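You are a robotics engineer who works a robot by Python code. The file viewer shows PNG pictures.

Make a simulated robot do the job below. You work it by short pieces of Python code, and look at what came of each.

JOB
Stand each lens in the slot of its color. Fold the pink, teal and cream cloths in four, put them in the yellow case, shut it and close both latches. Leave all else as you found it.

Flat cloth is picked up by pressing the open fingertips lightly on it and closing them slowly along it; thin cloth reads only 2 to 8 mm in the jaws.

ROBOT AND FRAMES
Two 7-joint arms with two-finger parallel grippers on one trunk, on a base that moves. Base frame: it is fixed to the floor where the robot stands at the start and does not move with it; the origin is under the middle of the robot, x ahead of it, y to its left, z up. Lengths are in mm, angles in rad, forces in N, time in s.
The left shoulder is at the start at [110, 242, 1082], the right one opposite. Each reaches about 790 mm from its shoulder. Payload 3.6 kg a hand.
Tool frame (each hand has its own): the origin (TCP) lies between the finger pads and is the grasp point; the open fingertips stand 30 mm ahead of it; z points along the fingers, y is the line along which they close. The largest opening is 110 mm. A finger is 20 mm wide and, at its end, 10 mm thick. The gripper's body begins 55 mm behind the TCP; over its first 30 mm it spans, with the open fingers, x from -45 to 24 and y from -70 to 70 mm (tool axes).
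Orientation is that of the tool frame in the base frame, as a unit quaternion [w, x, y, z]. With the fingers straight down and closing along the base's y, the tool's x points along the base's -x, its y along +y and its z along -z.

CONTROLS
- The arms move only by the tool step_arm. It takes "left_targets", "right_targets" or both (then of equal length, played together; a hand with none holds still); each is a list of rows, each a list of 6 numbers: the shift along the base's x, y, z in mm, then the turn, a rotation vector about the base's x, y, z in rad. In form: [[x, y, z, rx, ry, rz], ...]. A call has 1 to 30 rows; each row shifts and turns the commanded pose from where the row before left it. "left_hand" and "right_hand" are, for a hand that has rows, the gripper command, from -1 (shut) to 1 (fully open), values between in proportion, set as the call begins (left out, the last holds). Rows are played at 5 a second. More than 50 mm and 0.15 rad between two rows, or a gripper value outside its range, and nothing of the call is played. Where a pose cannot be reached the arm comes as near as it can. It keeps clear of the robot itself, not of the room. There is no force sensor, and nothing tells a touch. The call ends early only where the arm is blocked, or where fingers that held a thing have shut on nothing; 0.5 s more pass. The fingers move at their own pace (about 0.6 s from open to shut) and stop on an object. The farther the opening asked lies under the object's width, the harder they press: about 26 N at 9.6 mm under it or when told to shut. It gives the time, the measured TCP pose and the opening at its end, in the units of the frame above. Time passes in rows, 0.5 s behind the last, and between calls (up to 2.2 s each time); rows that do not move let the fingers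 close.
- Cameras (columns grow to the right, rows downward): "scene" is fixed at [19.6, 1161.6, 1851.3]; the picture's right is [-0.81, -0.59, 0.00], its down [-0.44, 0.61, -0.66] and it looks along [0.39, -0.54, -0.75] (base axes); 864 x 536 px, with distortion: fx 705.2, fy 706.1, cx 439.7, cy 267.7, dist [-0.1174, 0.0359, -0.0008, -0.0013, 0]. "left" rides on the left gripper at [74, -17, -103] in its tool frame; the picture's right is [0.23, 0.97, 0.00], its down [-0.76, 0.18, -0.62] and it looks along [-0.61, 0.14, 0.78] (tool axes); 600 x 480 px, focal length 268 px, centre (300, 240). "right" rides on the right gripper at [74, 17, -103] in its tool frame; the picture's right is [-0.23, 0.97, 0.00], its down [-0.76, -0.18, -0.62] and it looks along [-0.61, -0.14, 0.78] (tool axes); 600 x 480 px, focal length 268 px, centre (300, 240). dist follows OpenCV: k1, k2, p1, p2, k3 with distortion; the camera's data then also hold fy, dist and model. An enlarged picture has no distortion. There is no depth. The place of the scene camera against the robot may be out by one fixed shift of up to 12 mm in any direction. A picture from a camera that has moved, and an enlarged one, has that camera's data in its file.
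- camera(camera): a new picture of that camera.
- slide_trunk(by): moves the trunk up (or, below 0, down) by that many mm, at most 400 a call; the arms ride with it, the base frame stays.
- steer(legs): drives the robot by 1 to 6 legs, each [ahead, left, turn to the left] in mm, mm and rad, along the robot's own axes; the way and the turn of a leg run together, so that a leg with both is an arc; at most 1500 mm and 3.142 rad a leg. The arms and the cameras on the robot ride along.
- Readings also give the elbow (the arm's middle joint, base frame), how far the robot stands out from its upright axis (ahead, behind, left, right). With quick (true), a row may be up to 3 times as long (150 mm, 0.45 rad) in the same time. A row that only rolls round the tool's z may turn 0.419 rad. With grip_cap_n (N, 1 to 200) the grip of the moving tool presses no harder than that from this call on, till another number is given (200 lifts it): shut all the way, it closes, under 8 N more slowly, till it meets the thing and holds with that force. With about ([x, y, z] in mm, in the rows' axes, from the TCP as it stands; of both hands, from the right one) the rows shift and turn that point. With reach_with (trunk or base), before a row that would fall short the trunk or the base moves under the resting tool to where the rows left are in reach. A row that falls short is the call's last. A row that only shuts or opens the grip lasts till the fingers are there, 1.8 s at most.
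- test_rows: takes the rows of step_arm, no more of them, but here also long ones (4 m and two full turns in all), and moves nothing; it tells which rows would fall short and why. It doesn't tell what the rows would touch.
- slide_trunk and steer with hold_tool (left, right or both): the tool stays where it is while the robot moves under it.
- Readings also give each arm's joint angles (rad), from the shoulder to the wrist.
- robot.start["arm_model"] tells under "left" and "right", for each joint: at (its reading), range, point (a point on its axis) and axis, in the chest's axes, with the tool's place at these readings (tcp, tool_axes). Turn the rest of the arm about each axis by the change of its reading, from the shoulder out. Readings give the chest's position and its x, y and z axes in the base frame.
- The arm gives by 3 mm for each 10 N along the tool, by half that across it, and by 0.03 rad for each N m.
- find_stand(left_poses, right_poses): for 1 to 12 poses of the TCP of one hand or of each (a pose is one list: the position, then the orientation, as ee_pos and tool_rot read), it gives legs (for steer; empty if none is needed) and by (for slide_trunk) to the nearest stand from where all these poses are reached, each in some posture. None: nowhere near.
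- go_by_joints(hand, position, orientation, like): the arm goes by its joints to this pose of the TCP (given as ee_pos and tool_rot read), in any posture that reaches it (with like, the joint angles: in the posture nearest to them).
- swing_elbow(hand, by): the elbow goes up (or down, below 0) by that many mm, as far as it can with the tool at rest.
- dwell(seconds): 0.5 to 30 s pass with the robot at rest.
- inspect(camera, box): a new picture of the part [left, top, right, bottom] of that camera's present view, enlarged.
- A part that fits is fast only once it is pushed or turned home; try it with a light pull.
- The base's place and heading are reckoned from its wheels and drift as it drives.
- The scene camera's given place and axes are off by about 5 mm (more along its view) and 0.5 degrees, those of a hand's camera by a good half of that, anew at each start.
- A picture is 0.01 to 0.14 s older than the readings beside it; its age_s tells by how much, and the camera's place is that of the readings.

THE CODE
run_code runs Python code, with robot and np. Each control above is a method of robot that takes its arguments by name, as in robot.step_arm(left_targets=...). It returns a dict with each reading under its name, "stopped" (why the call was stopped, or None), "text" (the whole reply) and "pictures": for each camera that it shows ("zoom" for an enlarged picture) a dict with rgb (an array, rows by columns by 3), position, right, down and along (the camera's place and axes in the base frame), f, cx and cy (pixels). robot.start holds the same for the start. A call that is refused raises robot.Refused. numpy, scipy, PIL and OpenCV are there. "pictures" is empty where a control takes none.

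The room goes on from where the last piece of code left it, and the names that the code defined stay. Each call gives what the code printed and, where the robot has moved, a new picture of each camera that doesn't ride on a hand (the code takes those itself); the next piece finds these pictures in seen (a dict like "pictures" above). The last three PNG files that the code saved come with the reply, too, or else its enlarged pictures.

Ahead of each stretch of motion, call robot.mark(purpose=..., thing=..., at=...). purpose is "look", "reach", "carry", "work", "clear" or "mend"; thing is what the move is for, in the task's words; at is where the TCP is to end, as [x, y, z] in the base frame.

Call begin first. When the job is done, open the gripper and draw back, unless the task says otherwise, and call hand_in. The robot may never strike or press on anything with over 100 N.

Request:
begin()

```text
The code runs in /workdir/runs/start0.
time: 0.0
left_ee_pos: [121.4, 599.0, 998.0]
left_tool_rot: [0.0, 0.0, 1.0, 0.001]
left_width: 109.9
left_joint angles: [2.03, 0.562, 1.225, 2.005, 0.59, 2.112, -0.197]
left_elbow: [351.9, 431.1, 1142.0]
right_ee_pos: [410.8, 29.2, 1099.3]
right_tool_rot: [-0.003, 0.002, 1.0, -0.003]
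right_width: 109.9
right_joint angles: [2.4, 0.133, -1.536, 1.621, -1.667, 2.028, -2.293]
right_elbow: [372.1, -254.0, 1253.0]
trunk travel left (down, up): [-200.0, 563.0]
robot x, y, heading: [1.3, 2.8, 0.003]
stands out: [470.0, 270.0, 670.0, 310.0]
chest position: [91.3, 0.2, 1086.4]
chest axes: [[0.9677, -0.0001, -0.2522], [0.0, 1.0, -0.0002], [0.2522, 0.0002, 0.9677]]
at 0 s; pictures: scene
```

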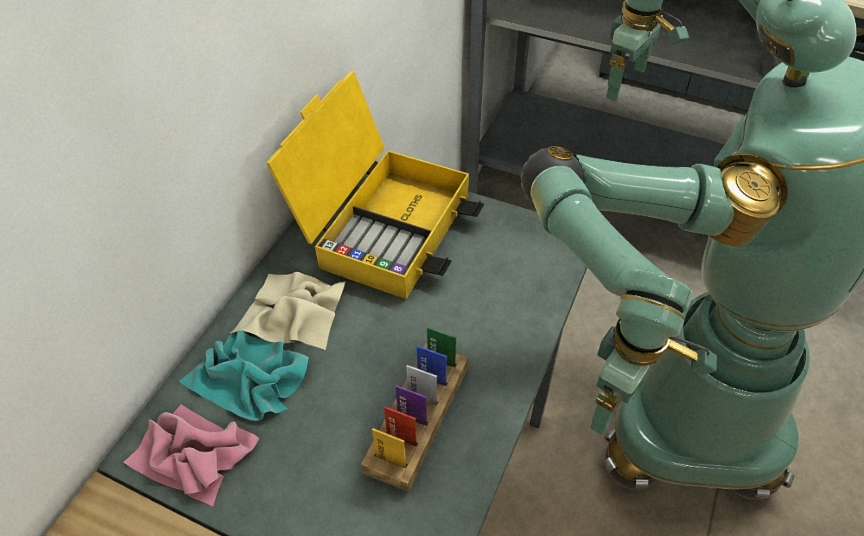

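```python
import json
print(robot.start.keys())
for k,v in robot.start.items():
    if k!='pictures': print(k, v)
for k,v in robot.start['pictures'].items():
    print(k,{a:b for a,b in v.items() if a!='rgb'})
from PIL import Image
def save(p,name):
    Image.fromarray(np.asarray(p['rgb']).astype(np.uint8)).save(name)
r=robot.inspect(camera='scene',box=[255,60,495,310]); z1=r['pictures']['zoom']; save(z1,'z_case.png'); print({a:b for a,b in z1.items() if a!='rgb'}, z1['rgb'].shape)
r=robot.inspect(camera='scene',box=[330,310,500,500]); z2=r['pictures']['zoom']; save(z2,'z_rack.png')
r=robot.inspect(camera='scene',box=[100,260,370,520]); z3=r['pictures']['zoom']; save(z3,'z_cloth.png')
```

```text
dict_keys(['stopped', 'text', 'time', 'left_ee_pos', 'left_tool_rot', 'left_width', 'left_joint angles', 'left_elbow', 'right_ee_pos', 'right_tool_rot', 'right_width', 'right_joint angles', 'right_elbow', 'trunk travel left (down, up)', 'robot x, y, heading', 'stands out', 'chest position', 'chest axes', 'pictures', 'arm_model'])
stopped None
text time: 0.0
left_ee_pos: [121.4, 599.0, 998.0]
left_tool_rot: [0.0, 0.0, 1.0, 0.001]
left_width: 109.9
left_joint angles: [2.03, 0.562, 1.225, 2.005, 0.59, 2.112, -0.197]
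left_elbow: [351.9, 431.1, 1142.0]
right_ee_pos: [410.8, 29.2, 1099.3]
right_tool_rot: [-0.003, 0.002, 1.0, -0.003]
right_width: 109.9
right_joint angles: [2.4, 0.133, -1.536, 1.621, -1.667, 2.028, -2.293]
right_elbow: [372.1, -254.0, 1253.0]
trunk travel left (down, up): [-200.0, 563.0]
robot x, y, heading: [1.3, 2.8, 0.003]
stands out: [470.0, 270.0, 670.0, 310.0]
chest position: [91.3, 0.2, 1086.4]
chest axes: [[0.9677, -0.0001, -0.2522], [0.0, 1.0, -0.0002], [0.2522, 0.0002, 0.9677]]
time 0.0
left_ee_pos [121.4, 599.0, 998.0]
left_tool_rot [0.0, 0.0, 1.0, 0.001]
left_width 109.9
left_joint angles [2.03, 0.562, 1.225, 2.005, 0.59, 2.112, -0.197]
left_elbow [351.9, 431.1, 1142.0]
right_ee_pos [410.8, 29.2, 1099.3]
right_tool_rot [-0.003, 0.002, 1.0, -0.003]
right_width 109.9
right_joint angles [2.4, 0.133, -1.536, 1.621, -1.667, 2.028, -2.293]
right_elbow [372.1, -254.0, 1253.0]
trunk travel left (down, up) [-200.0, 563.0]
robot x, y, heading [1.3, 2.8, 0.003]
stands out [470.0, 270.0, 670.0, 310.0]
chest position [91.3, 0.2, 1086.4]
chest axes [[0.9677, -0.0001, -0.2522], [0.0, 1.0, -0.0002], [0.2522, 0.0002, 0.9677]]
arm_model {'left': {'at': [2.02912, 0.5613, 1.22522, 2.00573, 0.59062, 2.11237, -0.19635], 'range': [[-1.15192, 2.96706], [-0.40143, 2.56563], [-2.56563, 2.56563], [0.03491, 2.51327], [-2.86234, 2.86234], [-2.86234, 2.86234], [-3.00197, 3.00197]], 'point': [[19.3, 173.4, 0.2], [19.3, 241.5, 0.2], [90.4, 291.3, 35.3], [238.7, 430.7, 119.6], [171.8, 500.5, 122.8], [2.8, 598.0, 106.5], [16.7, 598.1, 53.3]], 'axis': [[0.0001, -1.0, -0.0002], [-0.4429, -0.0002, 0.8966], [-0.759, -0.5322, -0.375], [-0.255, -0.287, 0.9234], [0.8631, -0.4981, 0.0836], [0.0381, -0.8501, 0.5252], [-0.2528, -0.0019, 0.9675]], 'slides': [False, False, False, False, False, False, False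], 'tcp': [50.8, 598.4, -77.4], 'tool_axes': [[-0.9675, -0.0008, -0.2528], [-0.0012, 1.0, 0.0016], [0.2528, 0.0019, -0.9675]]}, 'right': {'at': [2.39948, 0.13282, -1.53554, 1.62141, -1.66749, 2.0286, -2.29354], 'range': [[-1.15192, 2.96706], [-0.40143, 2.56563], [-2.56563, 2.56563], [0.03491, 2.51327], [-2.86234, 2.86234], [-2.86234, 2.86234], [-3.00197, 3.00197]], 'point': [[19.4, -173.9, 0.1], [19.4, -242.0, 0.1], [82.0, -254.4, 68.5], [230.1, -254.5, 231.7], [252.4, -165.1, 260.9], [258.2, 30.0, 277.5], [271.8, 29.6, 224.2]], 'axis': [[0.0001, -1.0, -0.0002], [0.7374, 0.0002, -0.6754], [0.6695, -0.1326, 0.7309], [-0.7401, -0.0351, 0.6716], [0.0295, 0.996, 0.0845], [-0.5024, 0.5721, -0.6483], [0.2472, -0.0067, -0.969]], 'slides': [False, False, False, False, False, False, False], 'tcp': [305.1, 28.7, 93.4], 'tool_axes': [[-0.969, 0.0041, -0.2472], [0.0056, 1.0, -0.0055], [0.2472, -0.0067, -0.969]]}}
scene {'position': array([  19.6, 1161.6, 1851.3]), 'right': array([-0.8083, -0.5887,  0.    ]), 'down': array([-0.4408,  0.6053, -0.6628]), 'along': array([ 0.3902, -0.5358, -0.7488]), 'f': 705.2, 'cx': 439.7, 'cy': 267.7, 'fy': 706.1, 'dist': array([-0.1174,  0.0359, -0.0008, -0.0013,  0.    ]), 'model': 'radial', 'age_s': 0.018}
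right {'position': array([ 338. ,   47.6, 1201.4]), 'right': array([ 0.231 ,  0.9729, -0.0077]), 'down': array([ 0.7636, -0.1765,  0.6212]), 'along': array([ 0.603 , -0.1494, -0.7836]), 'f': 268.3, 'cx': 300.0, 'cy': 240.0, 'age_s': 0.022}
left {'position': array([  48.9,  582. , 1100.2]), 'right': array([-0.2281,  0.9737,  0.0014]), 'down': array([0.7604, 0.1773, 0.6247]), 'along': array([ 0.6081,  0.1435, -0.7808]), 'f': 268.3, 'cx': 300.0, 'cy': 240.0, 'age_s': 0.038}
{'position': array([  19.6, 1161.6, 1851.3]), 'right': array([-0.8083, -0.5887,  0.    ]), 'down': array([-0.4408,  0.6053, -0.6628]), 'along': array([ 0.3902, -0.5358, -0.7488]), 'f': 1495.9, 'cx': 571.6, 'cy': 447.1, 'age_s': 0.018} (538, 864, 3)
at 0 s; pictures: z_case.png, z_rack.png, z_cloth.png
```

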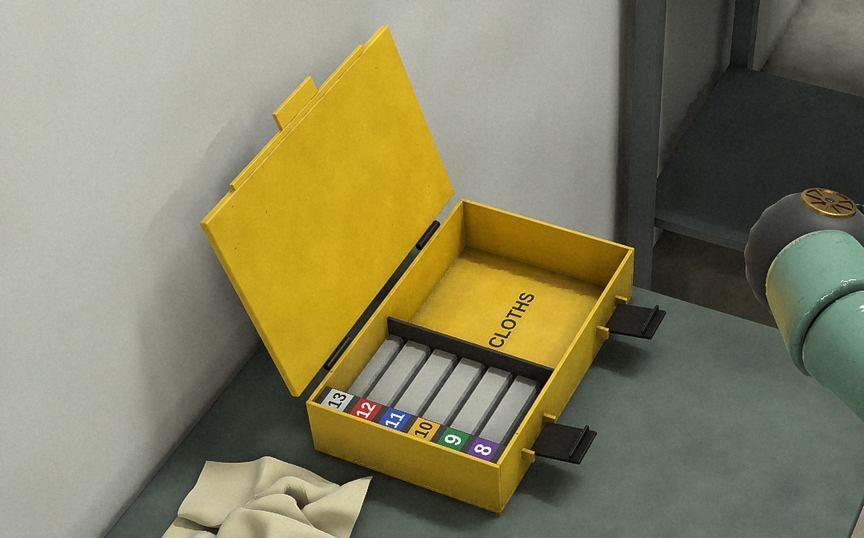

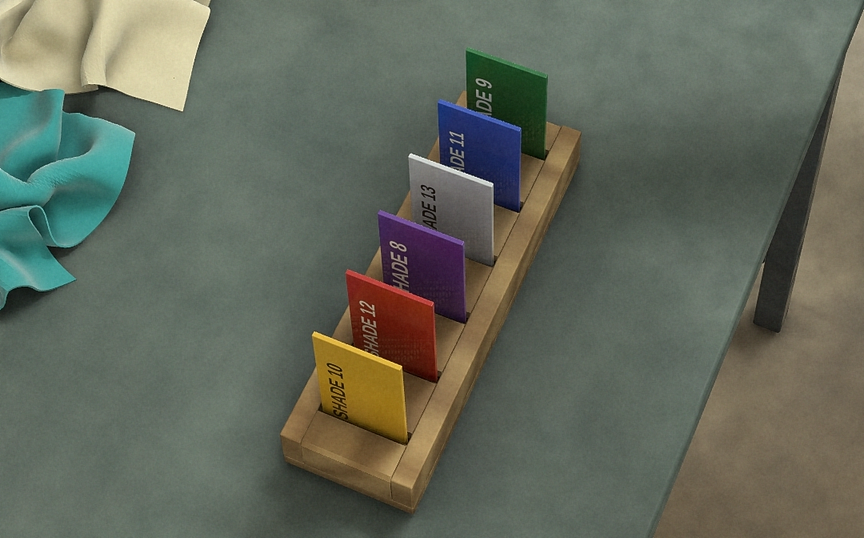

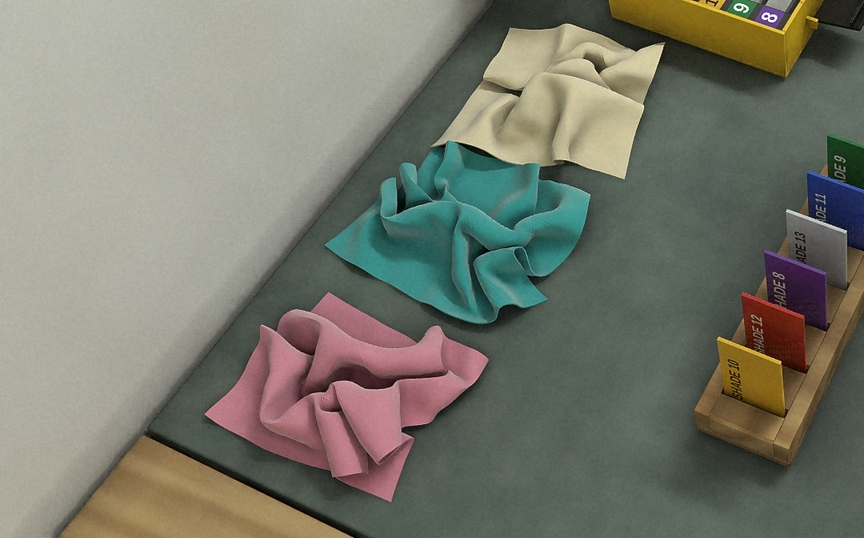

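```python
r=robot.camera(camera='left'); pl=r['pictures']['left']; save(pl,'l0.png')
r=robot.camera(camera='right'); pr=r['pictures']['right']; save(pr,'r0.png')
r=robot.camera(camera='scene'); ps=r['pictures']['scene']
Image.fromarray(ps['rgb']).resize((1728,1072),Image.LANCZOS).save('s0.png')
```

```text
at 0 s; pictures: l0.png, r0.png, s0.png
```

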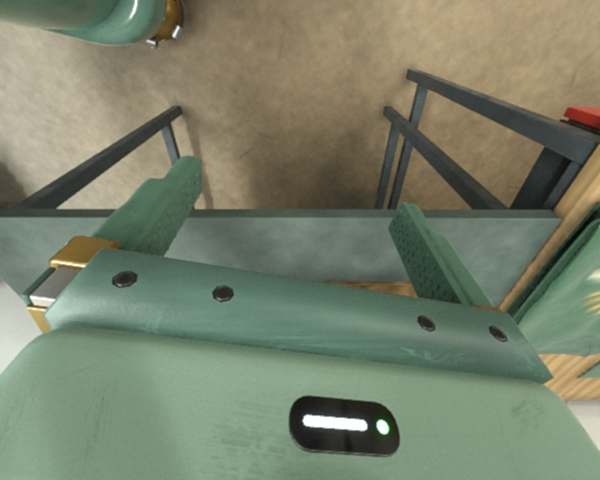

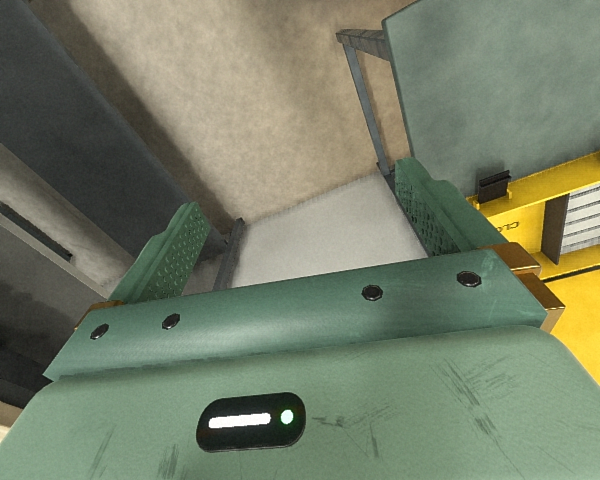

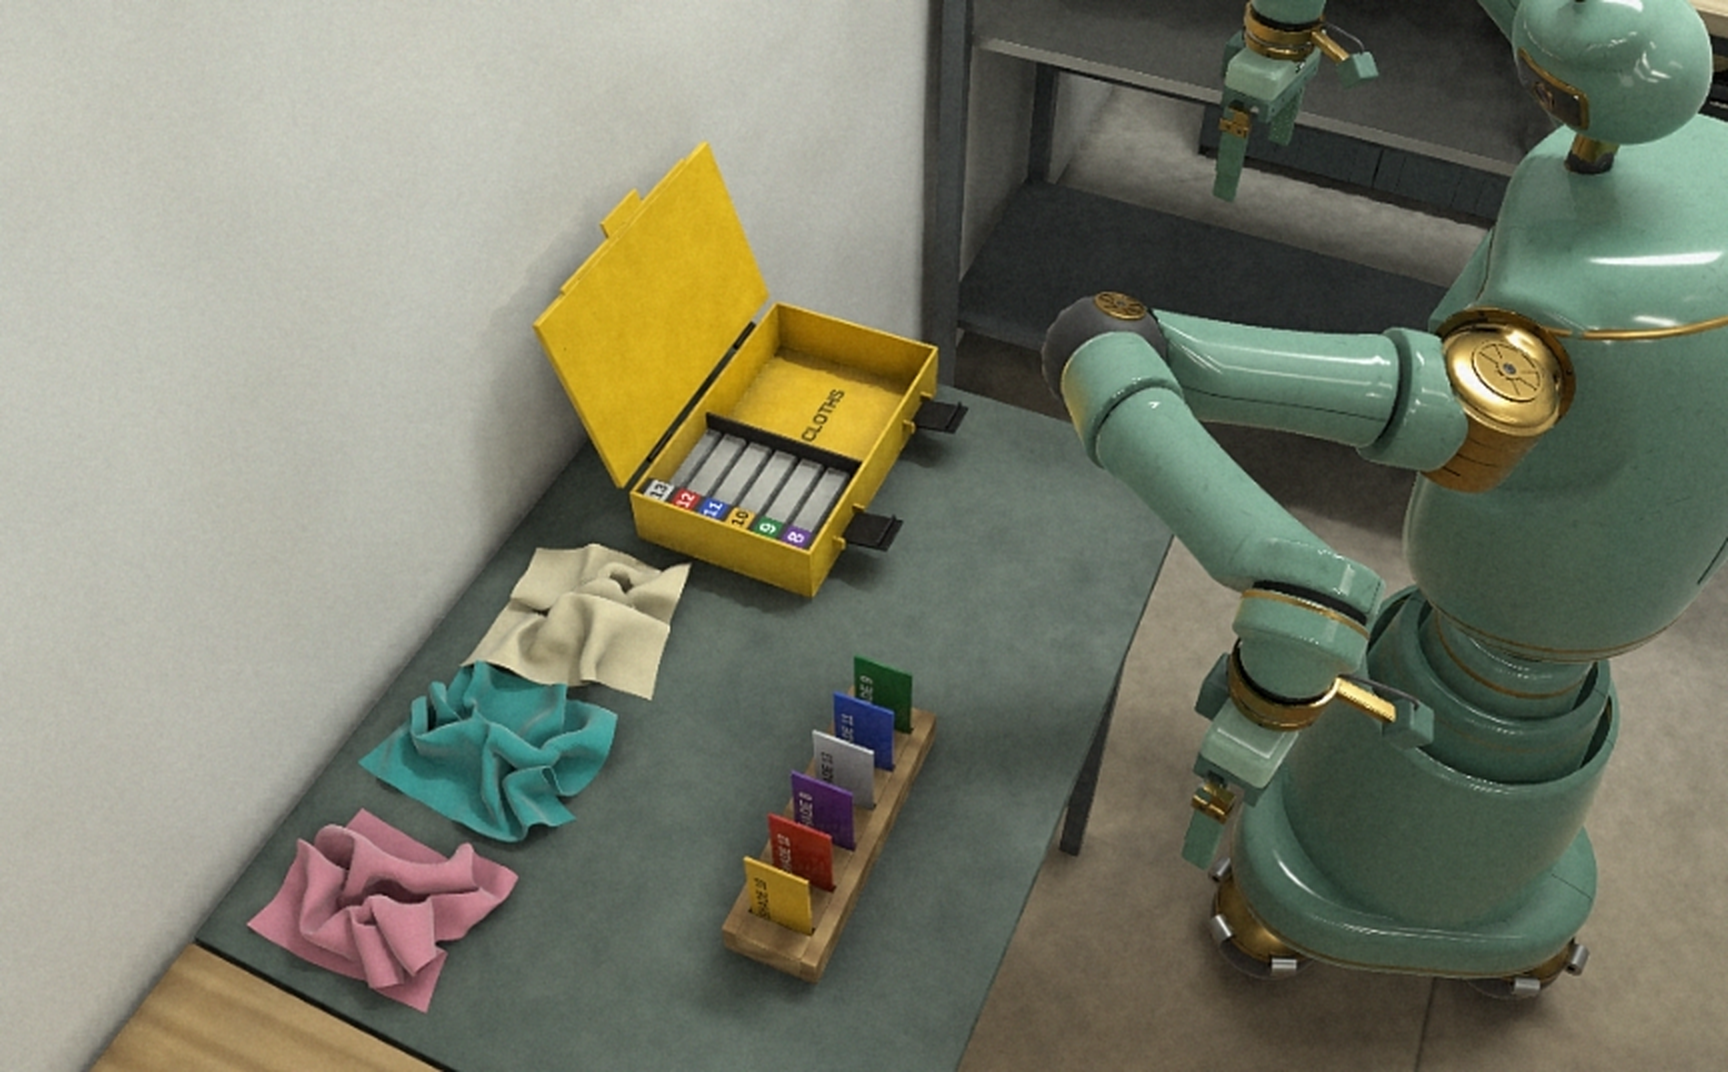

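```python
import cv2
from scipy.spatial.transform import Rotation as Rot
np.set_printoptions(precision=1,suppress=True,linewidth=160)
def ray(p,u,v):
    if 'dist' in p and p.get('dist') is not None:
        K=np.array([[p['f'],0,p['cx']],[0,p.get('fy',p['f']),p['cy']],[0,0,1]])
        x,y=cv2.undistortPointsIter(np.array([[[u,v]]],float),K,np.array(p['dist']),None,None,(3,50,1e-9))[0,0]
    else:
        x=(u-p['cx'])/p['f']; y=(v-p['cy'])/p.get('fy',p['f'])
    d=np.array(p['along'])+x*np.array(p['right'])+y*np.array(p['down'])
    return np.array(p['position'],float),d/np.linalg.norm(d)
def onz(p,u,v,z):
    o,d=ray(p,u,v); return o+d*(z-o[2])/d[2]
def proj(p,X):
    X=np.asarray(X,float)-np.array(p['position'])
    c=np.array([X@np.array(p['right']),X@np.array(p['down']),X@np.array(p['along'])])
    x,y=c[0]/c[2],c[1]/c[2]
    if 'dist' in p and p.get('dist') is not None:
        k1,k2,p1,p2,k3=p['dist']; r2=x*x+y*y; s=1+k1*r2+k2*r2*r2+k3*r2**3
        x,y=x*s+2*p1*x*y+p2*(r2+2*x*x), y*s+p1*(r2+2*y*y)+2*p2*x*y
    return np.array([p['cx']+p['f']*x,p['cy']+p.get('fy',p['f'])*y])
def tri(*obs):
    A=np.zeros((3,3));b=np.zeros(3); R=[]
    for p,u,v in obs:
        o,d=ray(p,u,v); M=np.eye(3)-np.outer(d,d); A+=M; b+=M@o; R.append((o,M))
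    X=np.linalg.solve(A,b)
    return X,[round(float(np.linalg.norm(M@(X-o))),1) for o,M in R]
def zoom(cam,box,name=None):
    r=robot.inspect(camera=cam,box=[int(b) for b in box]); z=r['pictures']['zoom']
    if name: save(z,name)
    return z
zr=zoom('right',[440,130,600,290],'zr.png')
zr2=zoom('right',[320,0,480,130],'zr2.png')
zs=zoom('scene',[400,160,520,290],'zs.png')
print(zr['rgb'].shape,zr2['rgb'].shape,zs['rgb'].shape)
```

```text
(480, 600, 3) (480, 600, 3) (538, 864, 3)
at 0 s; pictures: zr.png, zr2.png, zs.png
```

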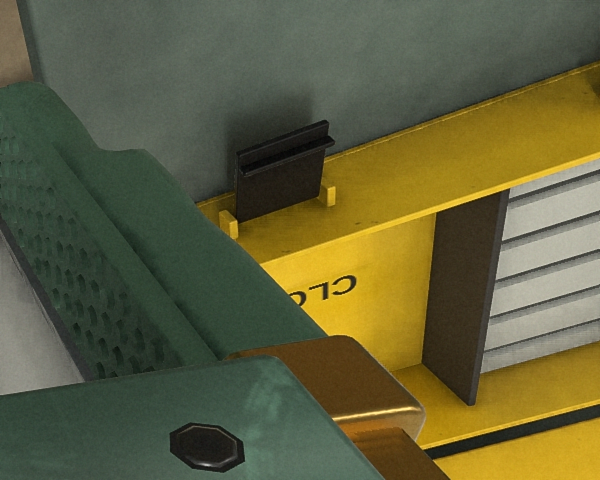

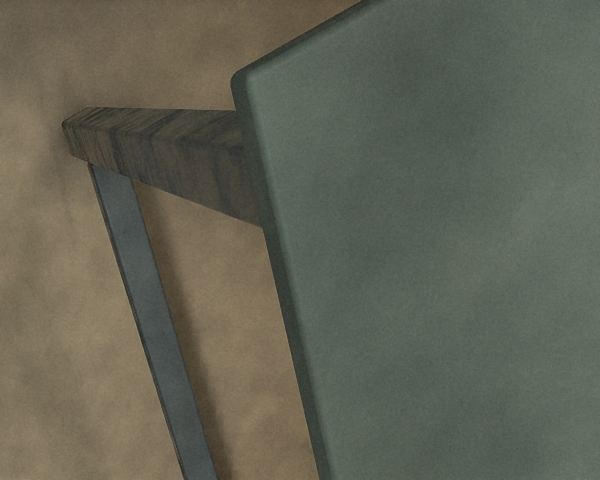

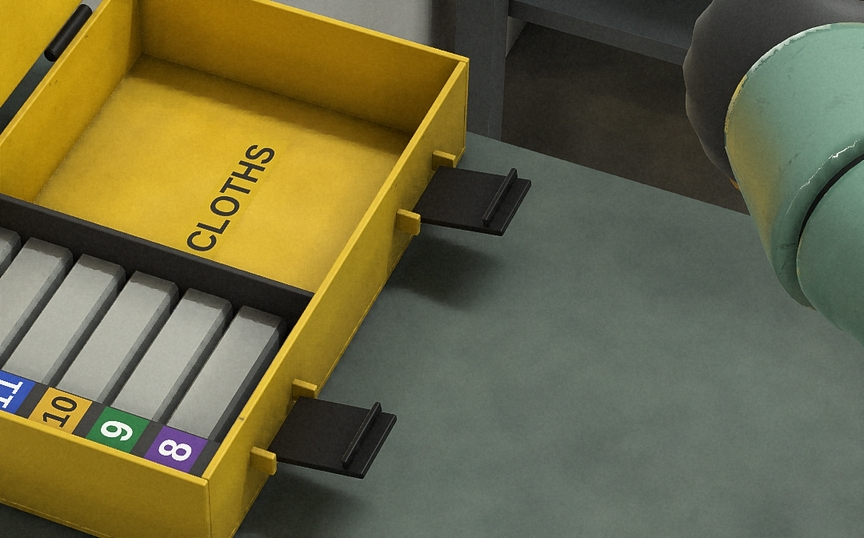

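```python
print(tri((zs,531,180),(zr,235,151)))
print(tri((zs,502,234),(zr,327,120)))
print('C',tri((zs,200,242),(zr,343,286)))
print('ear',tri((zs,418,217),(zr,332,187)))
print('ear',tri((zs,457,158),(zr,232,222)))
for z in (740,750,760,770,780):
    print(z,'corner',onz(zr2,246,76,z), onz(zr2,372,0,z), onz(zr2,330,480,z))
    print('   scene front edge',onz(ps,586,270,z),onz(ps,479,535,z),'right edge',onz(ps,476,194,z),onz(ps,531,210,z),'back-left',onz(ps,98,470,z),onz(ps,293,222,z))
    print('   left cam edge',onz(pl,10,217,z),onz(pl,300,217,z),onz(pl,555,217,z))
```

```text
(array([565.4, 251.5, 851.3]), [4.9, 4.9])
(array([557.6, 290.2, 850.2]), [3.6, 3.6])
C (array([698.6, 352. , 810.3]), [4.9, 4.9])
ear (array([598.5, 303. , 847.4]), [4.4, 4.4])
ear (array([606.9, 257.6, 848.9]), [3.9, 3.9])
740 corner [356.6 156.1 740. ] [345.9 199.4 740. ] [507.7 187.1 740. ]
   scene front edge [345.2 189.9 740. ] [212.4 789.9 740. ] right edge [664.9 132.2 740. ] [533.8 102.5 740. ] back-left [ 800.6 1090.4  740. ] [945.2 449.6 740. ]
   left cam edge [389.1 183.8 740. ] [283.3 637.4 740. ] [ 189.9 1037.6  740. ]
750 corner [356.2 153.8 750. ] [345.7 196.1 750. ] [504.  184.1 750. ]
   scene front edge [342.3 198.7 750. ] [210.7 793.2 750. ] right edge [659.1 141.5 750. ] [529.2 112.  750. ] back-left [ 793.6 1091.   750. ] [936.8 456.1 750. ]
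   left cam edge [379.7 194.8 750. ] [276.8 635.9 750. ] [ 186. 1025.  750.]
760 corner [355.8 151.4 760. ] [345.5 192.8 760. ] [500.3 181.1 760. ]
   scene front edge [339.4 207.4 760. ] [208.9 796.5 760. ] right edge [653.3 150.7 760. ] [524.5 121.6 760. ] back-left [ 786.6 1091.6  760. ] [928.5 462.5 760. ]
   left cam edge [370.2 205.9 760. ] [270.3 634.3 760. ] [ 182.1 1012.3  760. ]
770 corner [355.4 149.1 770. ] [345.4 189.5 770. ] [496.7 178.1 770. ]
   scene front edge [336.5 216.1 770. ] [207.2 799.9 770. ] right edge [647.5 160.  770. ] [519.9 131.1 770. ] back-left [ 779.5 1092.3  770. ] [920.2 468.9 770. ]
   left cam edge [360.8 216.9 770. ] [263.8 632.8 770. ] [178.2 999.7 770. ]
780 corner [355.  146.7 780. ] [345.2 186.2 780. ] [493. 175. 780.]
   scene front edge [333.5 224.9 780. ] [205.5 803.2 780. ] right edge [641.7 169.3 780. ] [515.3 140.6 780. ] back-left [ 772.5 1092.9  780. ] [911.9 475.3 780. ]
   left cam edge [351.3 228.  780. ] [257.3 631.2 780. ] [174.3 987.  780. ]
at 0 s; pictures: none, as the robot has not moved
```

```python
for z in (790,800,810):
    print(z,'corner',onz(zr2,246,76,z), onz(zr2,372,0,z), onz(zr2,330,480,z))
    print('   scene front edge',onz(ps,586,270,z),onz(ps,479,535,z),'right edge',onz(ps,476,194,z),onz(ps,531,210,z),'back-left',onz(ps,98,470,z),onz(ps,293,222,z))
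    print('   left cam edge',onz(pl,10,217,z),onz(pl,300,217,z),onz(pl,555,217,z))
from PIL import ImageDraw
def q2R(q): return Rot.from_quat([q[1],q[2],q[3],q[0]]).as_matrix()
def R2q(R):
    x,y,z,w=Rot.from_matrix(R).as_quat(); return [float(w),float(x),float(y),float(z)]
def overlay(p,pts,name,lines=(),scale=1):
    im=Image.fromarray(np.asarray(p['rgb']).astype(np.uint8))
    if scale!=1: im=im.resize((im.width*scale,im.height*scale),Image.LANCZOS)
    d=ImageDraw.Draw(im)
    def P(X): return (proj(p,X)+0.5)*scale-0.5
    for X in pts:
        u,v=P(X); d.ellipse([u-2,v-2,u+2,v+2],outline=(255,0,0))
    for L in lines:
        d.line([tuple(P(X)) for X in L],fill=(255,0,255))
    im.save(name)
def tips(pos,q,w):
    R=q2R(q); L=[]
    for s in (-1,1):
        L.append([np.array(pos)+R@np.array([x,s*(w/2+y),30]) for x,y in [(-10,0),(10,0),(10,10),(-10,10),(-10,0)]])
    return L
st=robot.start
za=zoom('scene',[570,350,660,445]); overlay(za,[],'za.png',tips(st['left_ee_pos'],st['left_tool_rot'],110))
zb=zoom('scene',[585,20,675,110]); overlay(zb,[],'zb.png',tips(st['right_ee_pos'],st['right_tool_rot'],110))
overlay(pl,[],'pl.png',tips(st['left_ee_pos'],st['left_tool_rot'],110),2)
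```

```text
790 corner [354.6 144.4 790. ] [345.  182.9 790. ] [489.3 172.  790. ]
   scene front edge [330.6 233.6 790. ] [203.7 806.6 790. ] right edge [635.9 178.5 790. ] [510.7 150.2 790. ] back-left [ 765.5 1093.6  790. ] [903.5 481.7 790. ]
   left cam edge [341.9 239.  790. ] [250.7 629.7 790. ] [170.3 974.4 790. ]
800 corner [354.2 142.  800. ] [344.8 179.7 800. ] [485.6 169.  800. ]
   scene front edge [327.7 242.4 800. ] [202.  809.9 800. ] right edge [630.1 187.8 800. ] [506.  159.7 800. ] back-left [ 758.5 1094.2  800. ] [895.2 488.1 800. ]
   left cam edge [332.4 250.1 800. ] [244.2 628.2 800. ] [166.4 961.7 800. ]
810 corner [353.8 139.7 810. ] [344.7 176.4 810. ] [482. 166. 810.]
   scene front edge [324.7 251.1 810. ] [200.2 813.3 810. ] right edge [624.3 197.1 810. ] [501.4 169.2 810. ] back-left [ 751.4 1094.8  810. ] [886.9 494.5 810. ]
   left cam edge [323.  261.1 810. ] [237.7 626.6 810. ] [162.5 949.1 810. ]
at 0 s; pictures: za.png, zb.png, pl.png
```

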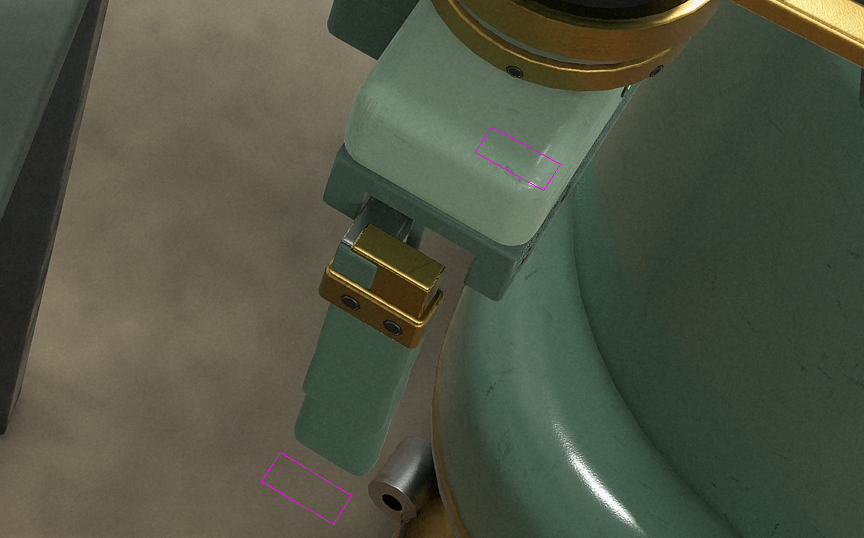

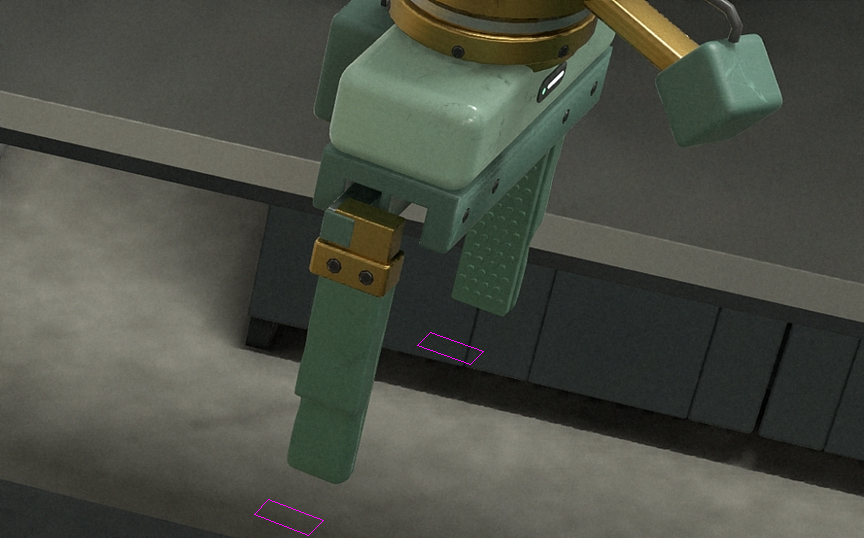

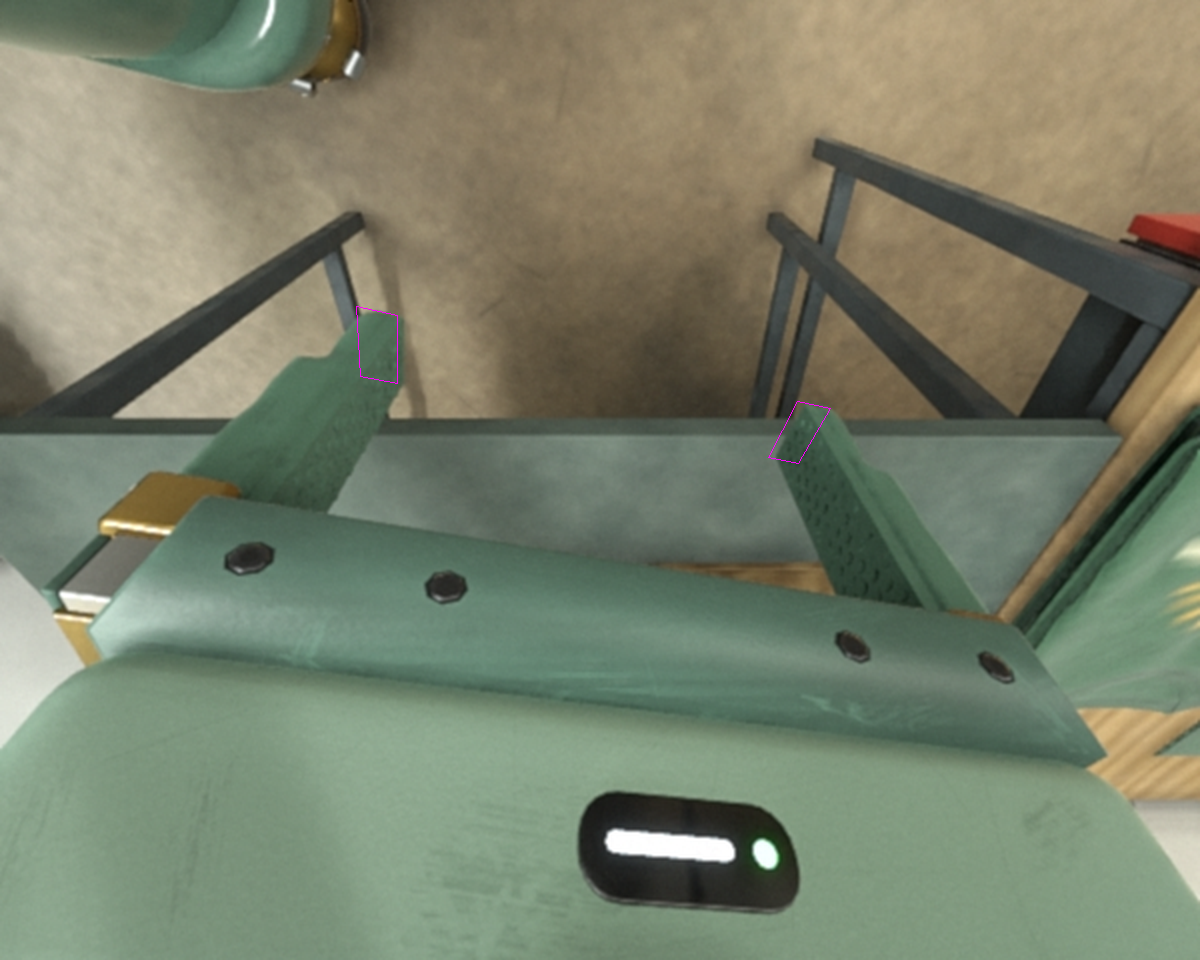

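```python
from scipy.optimize import least_squares
def tp(pos,q,v): return np.array(pos)+q2R(q)@np.array(v,float)
CAL=[(za,293,437,tp(st['left_ee_pos'],st['left_tool_rot'],[-10,65,30])),
     (za,366,479,tp(st['left_ee_pos'],st['left_tool_rot'],[10,65,30])),
     (zb,287,466,tp(st['right_ee_pos'],st['right_tool_rot'],[-10,65,30])),
     (zb,345,487,tp(st['right_ee_pos'],st['right_tool_rot'],[10,65,30])),
     (zb,451,298,tp(st['right_ee_pos'],st['right_tool_rot'],[-10,-55,30])),
     (zb,507,318,tp(st['right_ee_pos'],st['right_tool_rot'],[10,-55,30]))]
def corr(p,c):
    q=dict(p); Rr=Rot.from_rotvec(c[3:6]).as_matrix()
    q['position']=np.array(p['position'])+c[:3]
    for k in ('right','down','along'): q[k]=Rr@np.array(p[k])
    return q
def fitcal():
    def res(c):
        r=[]
        for p,u,v,X in CAL:
            q=corr(p,c); d=(X-q['position'])@q['along']
            r+=list((proj(q,X)-[u,v])*d/q['f']/2.5)
        return np.r_[r,c[:3]/8,c[3:]/0.006]
    s=least_squares(res,np.zeros(6),x_scale=[1,1,1,.001,.001,.001]); return s.x,s.fun
SC,f=fitcal(); print(SC[:3],SC[3:]*1000,f*2.5)
def S(p): return corr(p,SC)
print(tri((S(zs),531,180),(zr,235,151)))
print(tri((S(zs),502,234),(zr,327,120)))
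print('C',tri((S(zs),200,242),(zr,343,286)))
for z in (780,790,800,810):
    print(z,'corner',onz(zr2,246,76,z), onz(zr2,372,0,z), onz(zr2,330,480,z))
    print('   scene front edge',onz(S(ps),586,270,z),onz(S(ps),479,535,z),'right edge',onz(S(ps),476,194,z),onz(S(ps),531,210,z),'back-left',onz(S(ps),98,470,z),onz(S(ps),293,222,z))
    print('   left cam edge',onz(pl,10,217,z),onz(pl,300,217,z),onz(pl,555,217,z))
```

```text
[ 1.3  4.4 -6.8] [6.3 1.3 3.4] [ 0.4 -0.2  0.1  0.1  0.2  0.3 -0.7  0.4  0.2  0.1 -0.6 -0.1  0.4  1.4 -2.1  2.6  0.5  1.4]
(array([572.8, 260.2, 835.2]), [2.5, 2.5])
(array([564.3, 299.9, 835.2]), [1.4, 1.4])
C (array([706.8, 361.8, 795.9]), [1.2, 1.2])
780 corner [355.  146.7 780. ] [345.2 186.2 780. ] [493. 175. 780.]
   scene front edge [332.9 248.3 780. ] [205.1 818.  780. ] right edge [637.1 195.1 780. ] [512.4 166.4 780. ] back-left [ 767.  1107.1  780. ] [904.1 497.1 780. ]
   left cam edge [351.3 228.  780. ] [257.3 631.2 780. ] [174.3 987.  780. ]
790 corner [354.6 144.4 790. ] [345.  182.9 790. ] [489.3 172.  790. ]
   scene front edge [330.  256.9 790. ] [203.3 821.3 790. ] right edge [631.3 204.2 790. ] [507.8 175.8 790. ] back-left [ 760.  1107.6  790. ] [895.8 503.4 790. ]
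   left cam edge [341.9 239.  790. ] [250.7 629.7 790. ] [170.3 974.4 790. ]
800 corner [354.2 142.  800. ] [344.8 179.7 800. ] [485.6 169.  800. ]
   scene front edge [327.  265.5 800. ] [201.6 824.5 800. ] right edge [625.5 213.3 800. ] [503.2 185.2 800. ] back-left [ 753.  1108.2  800. ] [887.5 509.7 800. ]
   left cam edge [332.4 250.1 800. ] [244.2 628.2 800. ] [166.4 961.7 800. ]
810 corner [353.8 139.7 810. ] [344.7 176.4 810. ] [482. 166. 810.]
   scene front edge [324.1 274.2 810. ] [199.9 827.8 810. ] right edge [619.8 222.4 810. ] [498.6 194.6 810. ] back-left [ 746.  1108.7  810. ] [879.2 516.  810. ]
   left cam edge [323.  261.1 810. ] [237.7 626.6 810. ] [162.5 949.1 810. ]
at 0 s; pictures: none, as the robot has not moved
```

```python
ZT=790.; TH=np.radians(12.7); O=np.array([355.,143.,0])
EU=np.array([np.cos(TH),np.sin(TH),0]); EV=np.array([-np.sin(TH),np.cos(TH),0]); EZ=np.array([0,0,1.])
def W(u,v,z): return O+u*EU+v*EV+z*EZ
def T(X): X=np.asarray(X,float)-O; return np.array([X@EU,X@EV,X[2]])
def projN(p,X):
    X=np.asarray(X,float)-np.array(p['position'])
    cz=X@np.array(p['along']); x=X@np.array(p['right'])/cz; y=X@np.array(p['down'])/cz
    if p.get('dist') is not None:
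        k1,k2,p1,p2,k3=p['dist']; r2=x*x+y*y; s=1+k1*r2+k2*r2*r2+k3*r2**3
        x,y=x*s+2*p1*x*y+p2*(r2+2*x*x), y*s+p1*(r2+2*y*y)+2*p2*x*y
    u=p['cx']+p['f']*x; v=p['cy']+p.get('fy',p['f'])*y
    u=np.where(cz>0,u,-1e4)
    return u,v
def ortho(p,u0,u1,v0,v1,z=None,s=1.0,name=None,grid=50,ret=False):
    # picture: up = +u (away from the robot), left = +v
    if z is None: z=ZT
    us=u1-np.arange(int((u1-u0)*s))/s; vs=v1-np.arange(int((v1-v0)*s))/s
    U,V=np.meshgrid(us,vs,indexing='ij')
    X=O+U[...,None]*EU+V[...,None]*EV+z*EZ
    a,b=projN(p,X)
    im=cv2.remap(np.asarray(p['rgb']).astype(np.uint8),a.astype(np.float32),b.astype(np.float32),cv2.INTER_CUBIC)
    if ret: return im,U,V
    I=Image.fromarray(im); d=ImageDraw.Draw(I,'RGBA')
    if grid:
        for u in np.arange(np.ceil(u0/grid)*grid,u1,grid):
            y=(u1-u)*s; d.line([(0,y),(I.width,y)],fill=(255,255,255,60)); d.text((2,y+1),'u%d'%u,fill=(255,255,0,255))
        for v in np.arange(np.ceil(v0/grid)*grid,v1,grid):
            x=(v1-v)*s; d.line([(x,0),(x,I.height)],fill=(255,255,255,60)); d.text((x+2,2),'v%d'%v,fill=(255,255,0,255))
    if name: I.save(name)
    return I
zall=zoom('scene',[80,150,600,536])
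ortho(S(zall),-40,660,-40,900,s=1.3,name='o.png')
zrk=zoom('scene',[355,385,450,495],'zrk.png')
zsl=zoom('scene',[310,195,450,305],'zsl.png')
```

```text
at 0 s; pictures: o.png, zrk.png, zsl.png
```

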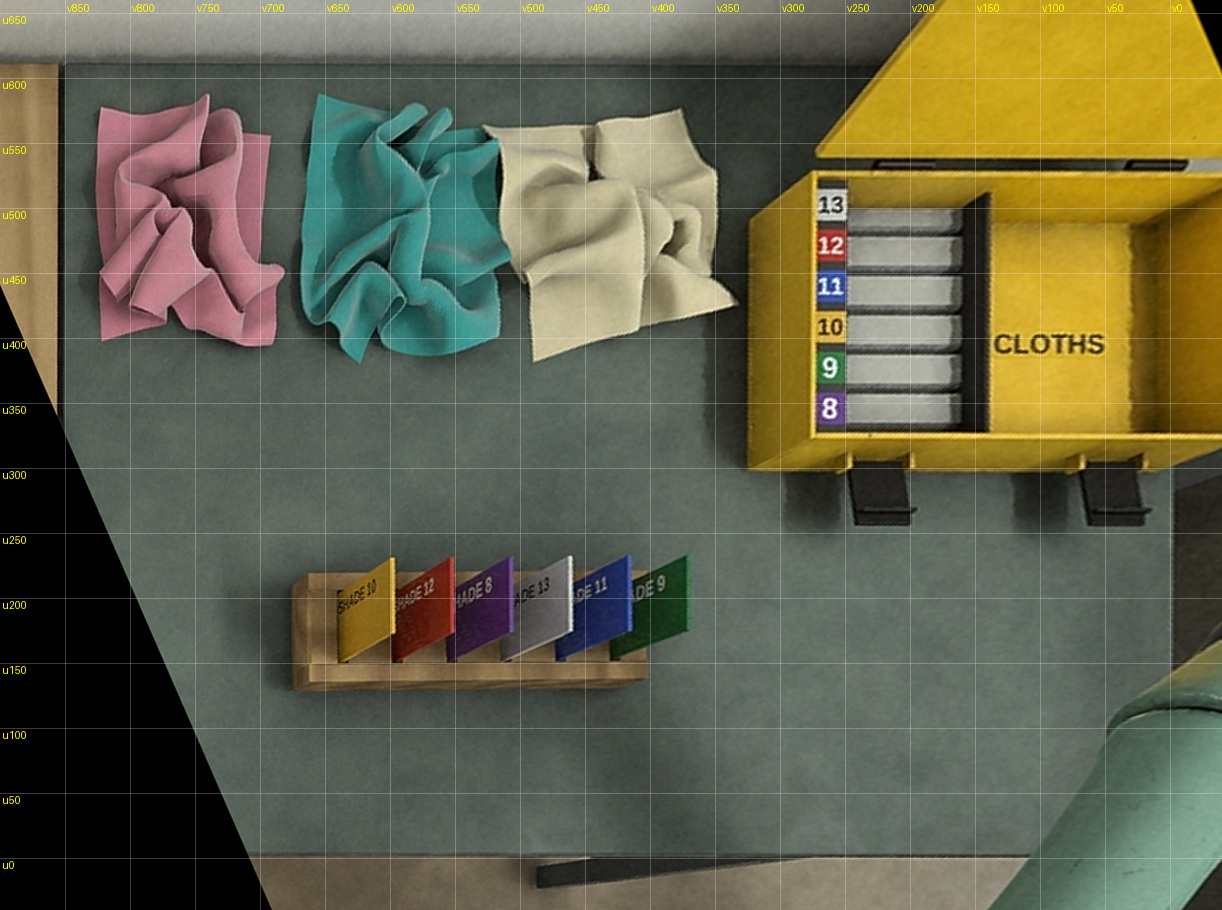

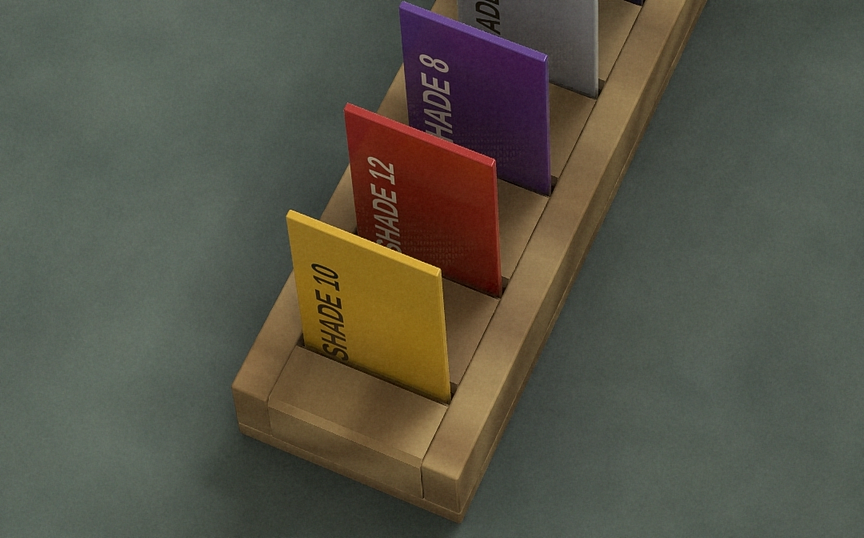

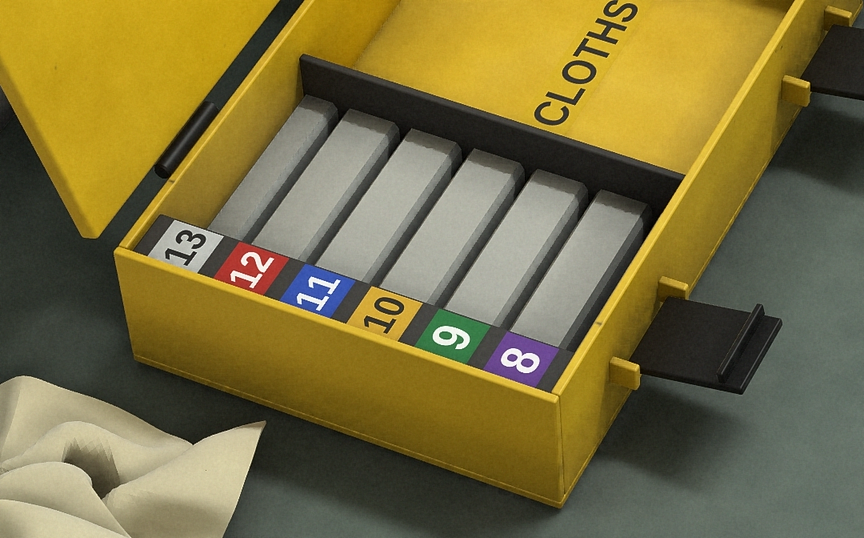

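```python
def tz(p,u,v,z): return T(onz(p,u,v,z))
def onplane(p,u,v,n,d):
    o,r=ray(p,u,v); return o+r*(d-o@n)/(r@n)
def tu(p,a,b,u): return T(onplane(p,a,b,EU,u+O@EU))
def tv(p,a,b,v): return T(onplane(p,a,b,EV,v+O@EV))
def height(p,bot,top,z0):
    B=onz(p,*bot,z0); o,d=ray(p,*top)
    t=((B-o)[:2]@d[:2])/(d[:2]@d[:2]); X=o+t*d
    return T(B),T(X)
q=S(zsl)
print('FL',height(q,(563,507),(557,393),ZT))
print('BL',height(q,(134,360),(114,250),ZT))
q1=S(z1)
for n,pt in dict(FL=(498,464),BL=(307,403),BR=(463,200),FR=(635,248)).items(): print(n,tz(q1,*pt,858))
for n,pt in dict(lidL=(202,222),lidLb=(295,396),lidLt=(205,218)).items(): print(n,tv(q1,*pt,325))
for n,pt in dict(lidR=(387,27),lidRb=(454,196)).items(): print(n,tv(q1,*pt,25))
for n,pt in dict(tab1=(273,114),tab2=(310,77),tab1b=(281,130),tab2b=(318,92)).items(): print(n,tv(q1,*pt,200 if '1' in n else 150))
q=S(zrk)
print('rack FL',height(q,(462,521),(459,482),ZT))
print('rack BL',height(q,(240,432),(232,389),ZT))
for z0 in (812,815,818):
    print('lens',height(q,(450,402),(440,272),z0),height(q,(303,346),(286,217),z0))
```

```text
FL (array([296.8, 324.5, 790. ]), array([296.4, 324.4, 858.8]))
BL (array([489.9, 324.8, 790. ]), array([489.3, 324.3, 855.5]))
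FL [297.2 324.6 858. ]
BL [486.  327.7 858. ]
BR [483.   17.2 858. ]
FR [293.6  15.9 858. ]
lidL [ 557.8  325.  1042.9]
lidLb [499.9 325.  858.7]
lidLt [ 553.6  325.  1048.5]
lidR [ 546.1   25.  1050.1]
lidRb [488.8  25.  867.2]
tab1 [ 561.7  200.  1064.9]
tab2 [ 552.9  150.  1073. ]
tab1b [ 556.3  200.  1049.7]
tab2b [ 546.9  150.  1059. ]
rack FL (array([128.2, 674.6, 790. ]), array([128.1, 674.5, 819.8]))
rack BL (array([208.6, 676.2, 790. ]), array([208.5, 676.1, 821.9]))
lens (array([144.1, 648. , 812. ]), array([143.8, 647.8, 901.7])) (array([197.1, 649.6, 812. ]), array([196.3, 649. , 899.5]))
lens (array([143.4, 649.2, 815. ]), array([143.1, 649. , 904.5])) (array([196.2, 650.8, 815. ]), array([195.4, 650.2, 902.3]))
lens (array([142.7, 650.4, 818. ]), array([142.4, 650.2, 907.2])) (array([195.3, 652. , 818. ]), array([194.5, 651.4, 905. ]))
at 0 s; pictures: none, as the robot has not moved
```

```python
AM=robot.start['arm_model']
def rotm(a,t):
    K=np.array([[0,-a[2],a[1]],[a[2],0,-a[0]],[-a[1],a[0],0]]); return np.eye(3)+np.sin(t)*K+(1-np.cos(t))*K@K
ARM={}
for h in ('left','right'):
    m=AM[h]; ax=np.array(m['axis']); ax/=np.linalg.norm(ax,axis=1)[:,None]
    Rt=Rot.from_matrix(np.array(m['tool_axes']).T).as_matrix()
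    ARM[h]=dict(at=np.array(m['at']),rng=np.array(m['range']),pt=np.array(m['point']),ax=ax,tcp=np.array(m['tcp']),R=Rt)
def fk(h,q):
    m=ARM[h]; R=np.eye(3); t=np.zeros(3); P=[];A=[]
    for i in range(7):
        p=R@m['pt'][i]+t; a=R@m['ax'][i]; P.append(p);A.append(a)
        Ri=rotm(a,q[i]-m['at'][i]); R=Ri@R; t=Ri@(t-p)+p
    return R@m['tcp']+t,R@m['R'],np.array(P),np.array(A)
Rc=np.array(st['chest axes']).T; pc=np.array(st['chest position'])
for h in ('left','right'):
    p,R,P,A=fk(h,st[h+'_joint angles']); print(h,Rc@p+pc,R2q(Rc@R)); print((Rc@P.T).T+pc)
    print(fk(h,np.zeros(7))[2],fk(h,np.zeros(7))[0])
# torso overlay
L=[]
for z in (50,0,-100,-200,-300,-350):
    L.append([pc+Rc@np.array([120*np.cos(a),160*np.sin(a),z]) for a in np.linspace(0,2*np.pi,30)])
for z,r in ((100,280),(500,190),(300,220)):
    L.append([np.array([r*np.cos(a),r*np.sin(a),z]) for a in np.linspace(0,2*np.pi,40)])
overlay(S(ps),[],'t.png',L,2)
def box(pos,q,x0,x1,y0,y1,z0,z1):
    L=[]
    for z in (z0,z1): L.append([tp(pos,q,[x,y,z]) for x,y in [(x0,y0),(x1,y0),(x1,y1),(x0,y1),(x0,y0)]])
    return L
zb2=zoom('scene',[590,0,700,105])
overlay(S(zb2),[],'zb.png',box(st['right_ee_pos'],st['right_tool_rot'],-24,24,-55,55,-55,-110))
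q=S(zsl)
for z in (815,825,835):
    print(z,[tz(q,*pt,z)[:2] for pt in [(303,97),(337,104),(349,109),(398,126),(412,129),(461,146),(474,149),(524,166),(537,169),(587,186),(599,190),(650,207)]])
    print('  hand',[tz(zr,*pt,z)[:2] for pt in [(560,186),(560,228),(560,268),(560,304),(560,338)]])
```

```text
left [120.7 598.6 998.6] [0.00028031260324808393, -1.4890482308547131e-05, 0.9999998028515026, 0.0005616939327165785]
[[ 110.   173.6 1081.7]
 [ 110.   241.7 1081.7]
 [ 187.6  291.6 1097.8]
 [ 352.3  431.1 1142. ]
 [ 288.3  500.9 1162. ]
 [ 120.7  598.4 1188.7]
 [ 120.7  598.4 1133.7]]
[[  19.3  173.4    0.2]
 [  19.3  241.5    0.2]
 [  19.3  241.5  -93.4]
 [  48.5  241.5 -311.8]
 [  19.4  241.5 -404. ]
 [  19.4  241.5 -599.8]
 [  19.5  241.5 -654.8]] [  19.5  241.5 -789.9]
right [ 410.3   28.9 1100. ] [-0.002433013699146806, 0.0025173499491732347, 0.9999884721567662, -0.0032861751550484495]
[[ 110.1 -173.7 1081.6]
 [ 110.1 -241.8 1081.7]
 [ 187.9 -254.2 1132.1]
 [ 372.3 -254.3 1252.8]
 [ 401.3 -164.9 1275.4]
 [ 411.3   30.1 1289.9]
 [ 411.    29.8 1234.9]]
[[  19.4 -173.9    0.1]
 [  19.4 -242.     0.1]
 [  19.5 -242.   -93.5]
 [  48.8 -242.  -311.9]
 [  19.7 -241.9 -404.1]
 [  19.8 -241.8 -600. ]
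 [  19.9 -241.8 -655. ]] [  19.9 -241.8 -790. ]
815 [array([484.6, 184.2]), array([469.3, 182.2]), array([463.3, 182.9]), array([439.5, 183.7]), array([433.3, 182.9]), array([409.8, 183.7]), array([404. , 183.1]), array([380.4, 183.8]), array([374.6, 183.2]), array([351.3, 183.8]), array([345.7, 183.9]), array([322.2, 184.4])]
  hand [array([346.9, 228.3]), array([377.5, 232.2]), array([408.9, 236.3]), array([439.2, 240.2]), array([469.8, 244.1])]
825 [array([478.9, 192.8]), array([463.8, 190.9]), array([457.8, 191.5]), array([434.2, 192.3]), array([428.1, 191.6]), array([404.8, 192.4]), array([399.1, 191.8]), array([375.7, 192.4]), array([370. , 191.8]), array([346.9, 192.5]), array([341.4, 192.6]), array([318.1, 193. ])]
  hand [array([336.9, 220.1]), array([366.8, 223.9]), array([397.4, 227.9]), array([426.9, 231.7]), array([456.7, 235.5])]
835 [array([473.2, 201.5]), array([458.3, 199.5]), array([452.3, 200.1]), array([429. , 200.9]), array([422.9, 200.2]), array([399.8, 201. ]), array([394.2, 200.4]), array([371., 201.]), array([365.4, 200.5]), array([342.5, 201.1]), array([337. , 201.2]), array([314. , 201.6])]
  hand [array([327. , 211.8]), array([356. , 215.6]), array([385.8, 219.4]), array([414.6, 223.1]), array([443.6, 226.9])]
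at 0 s; pictures: t.png, zb.png
```

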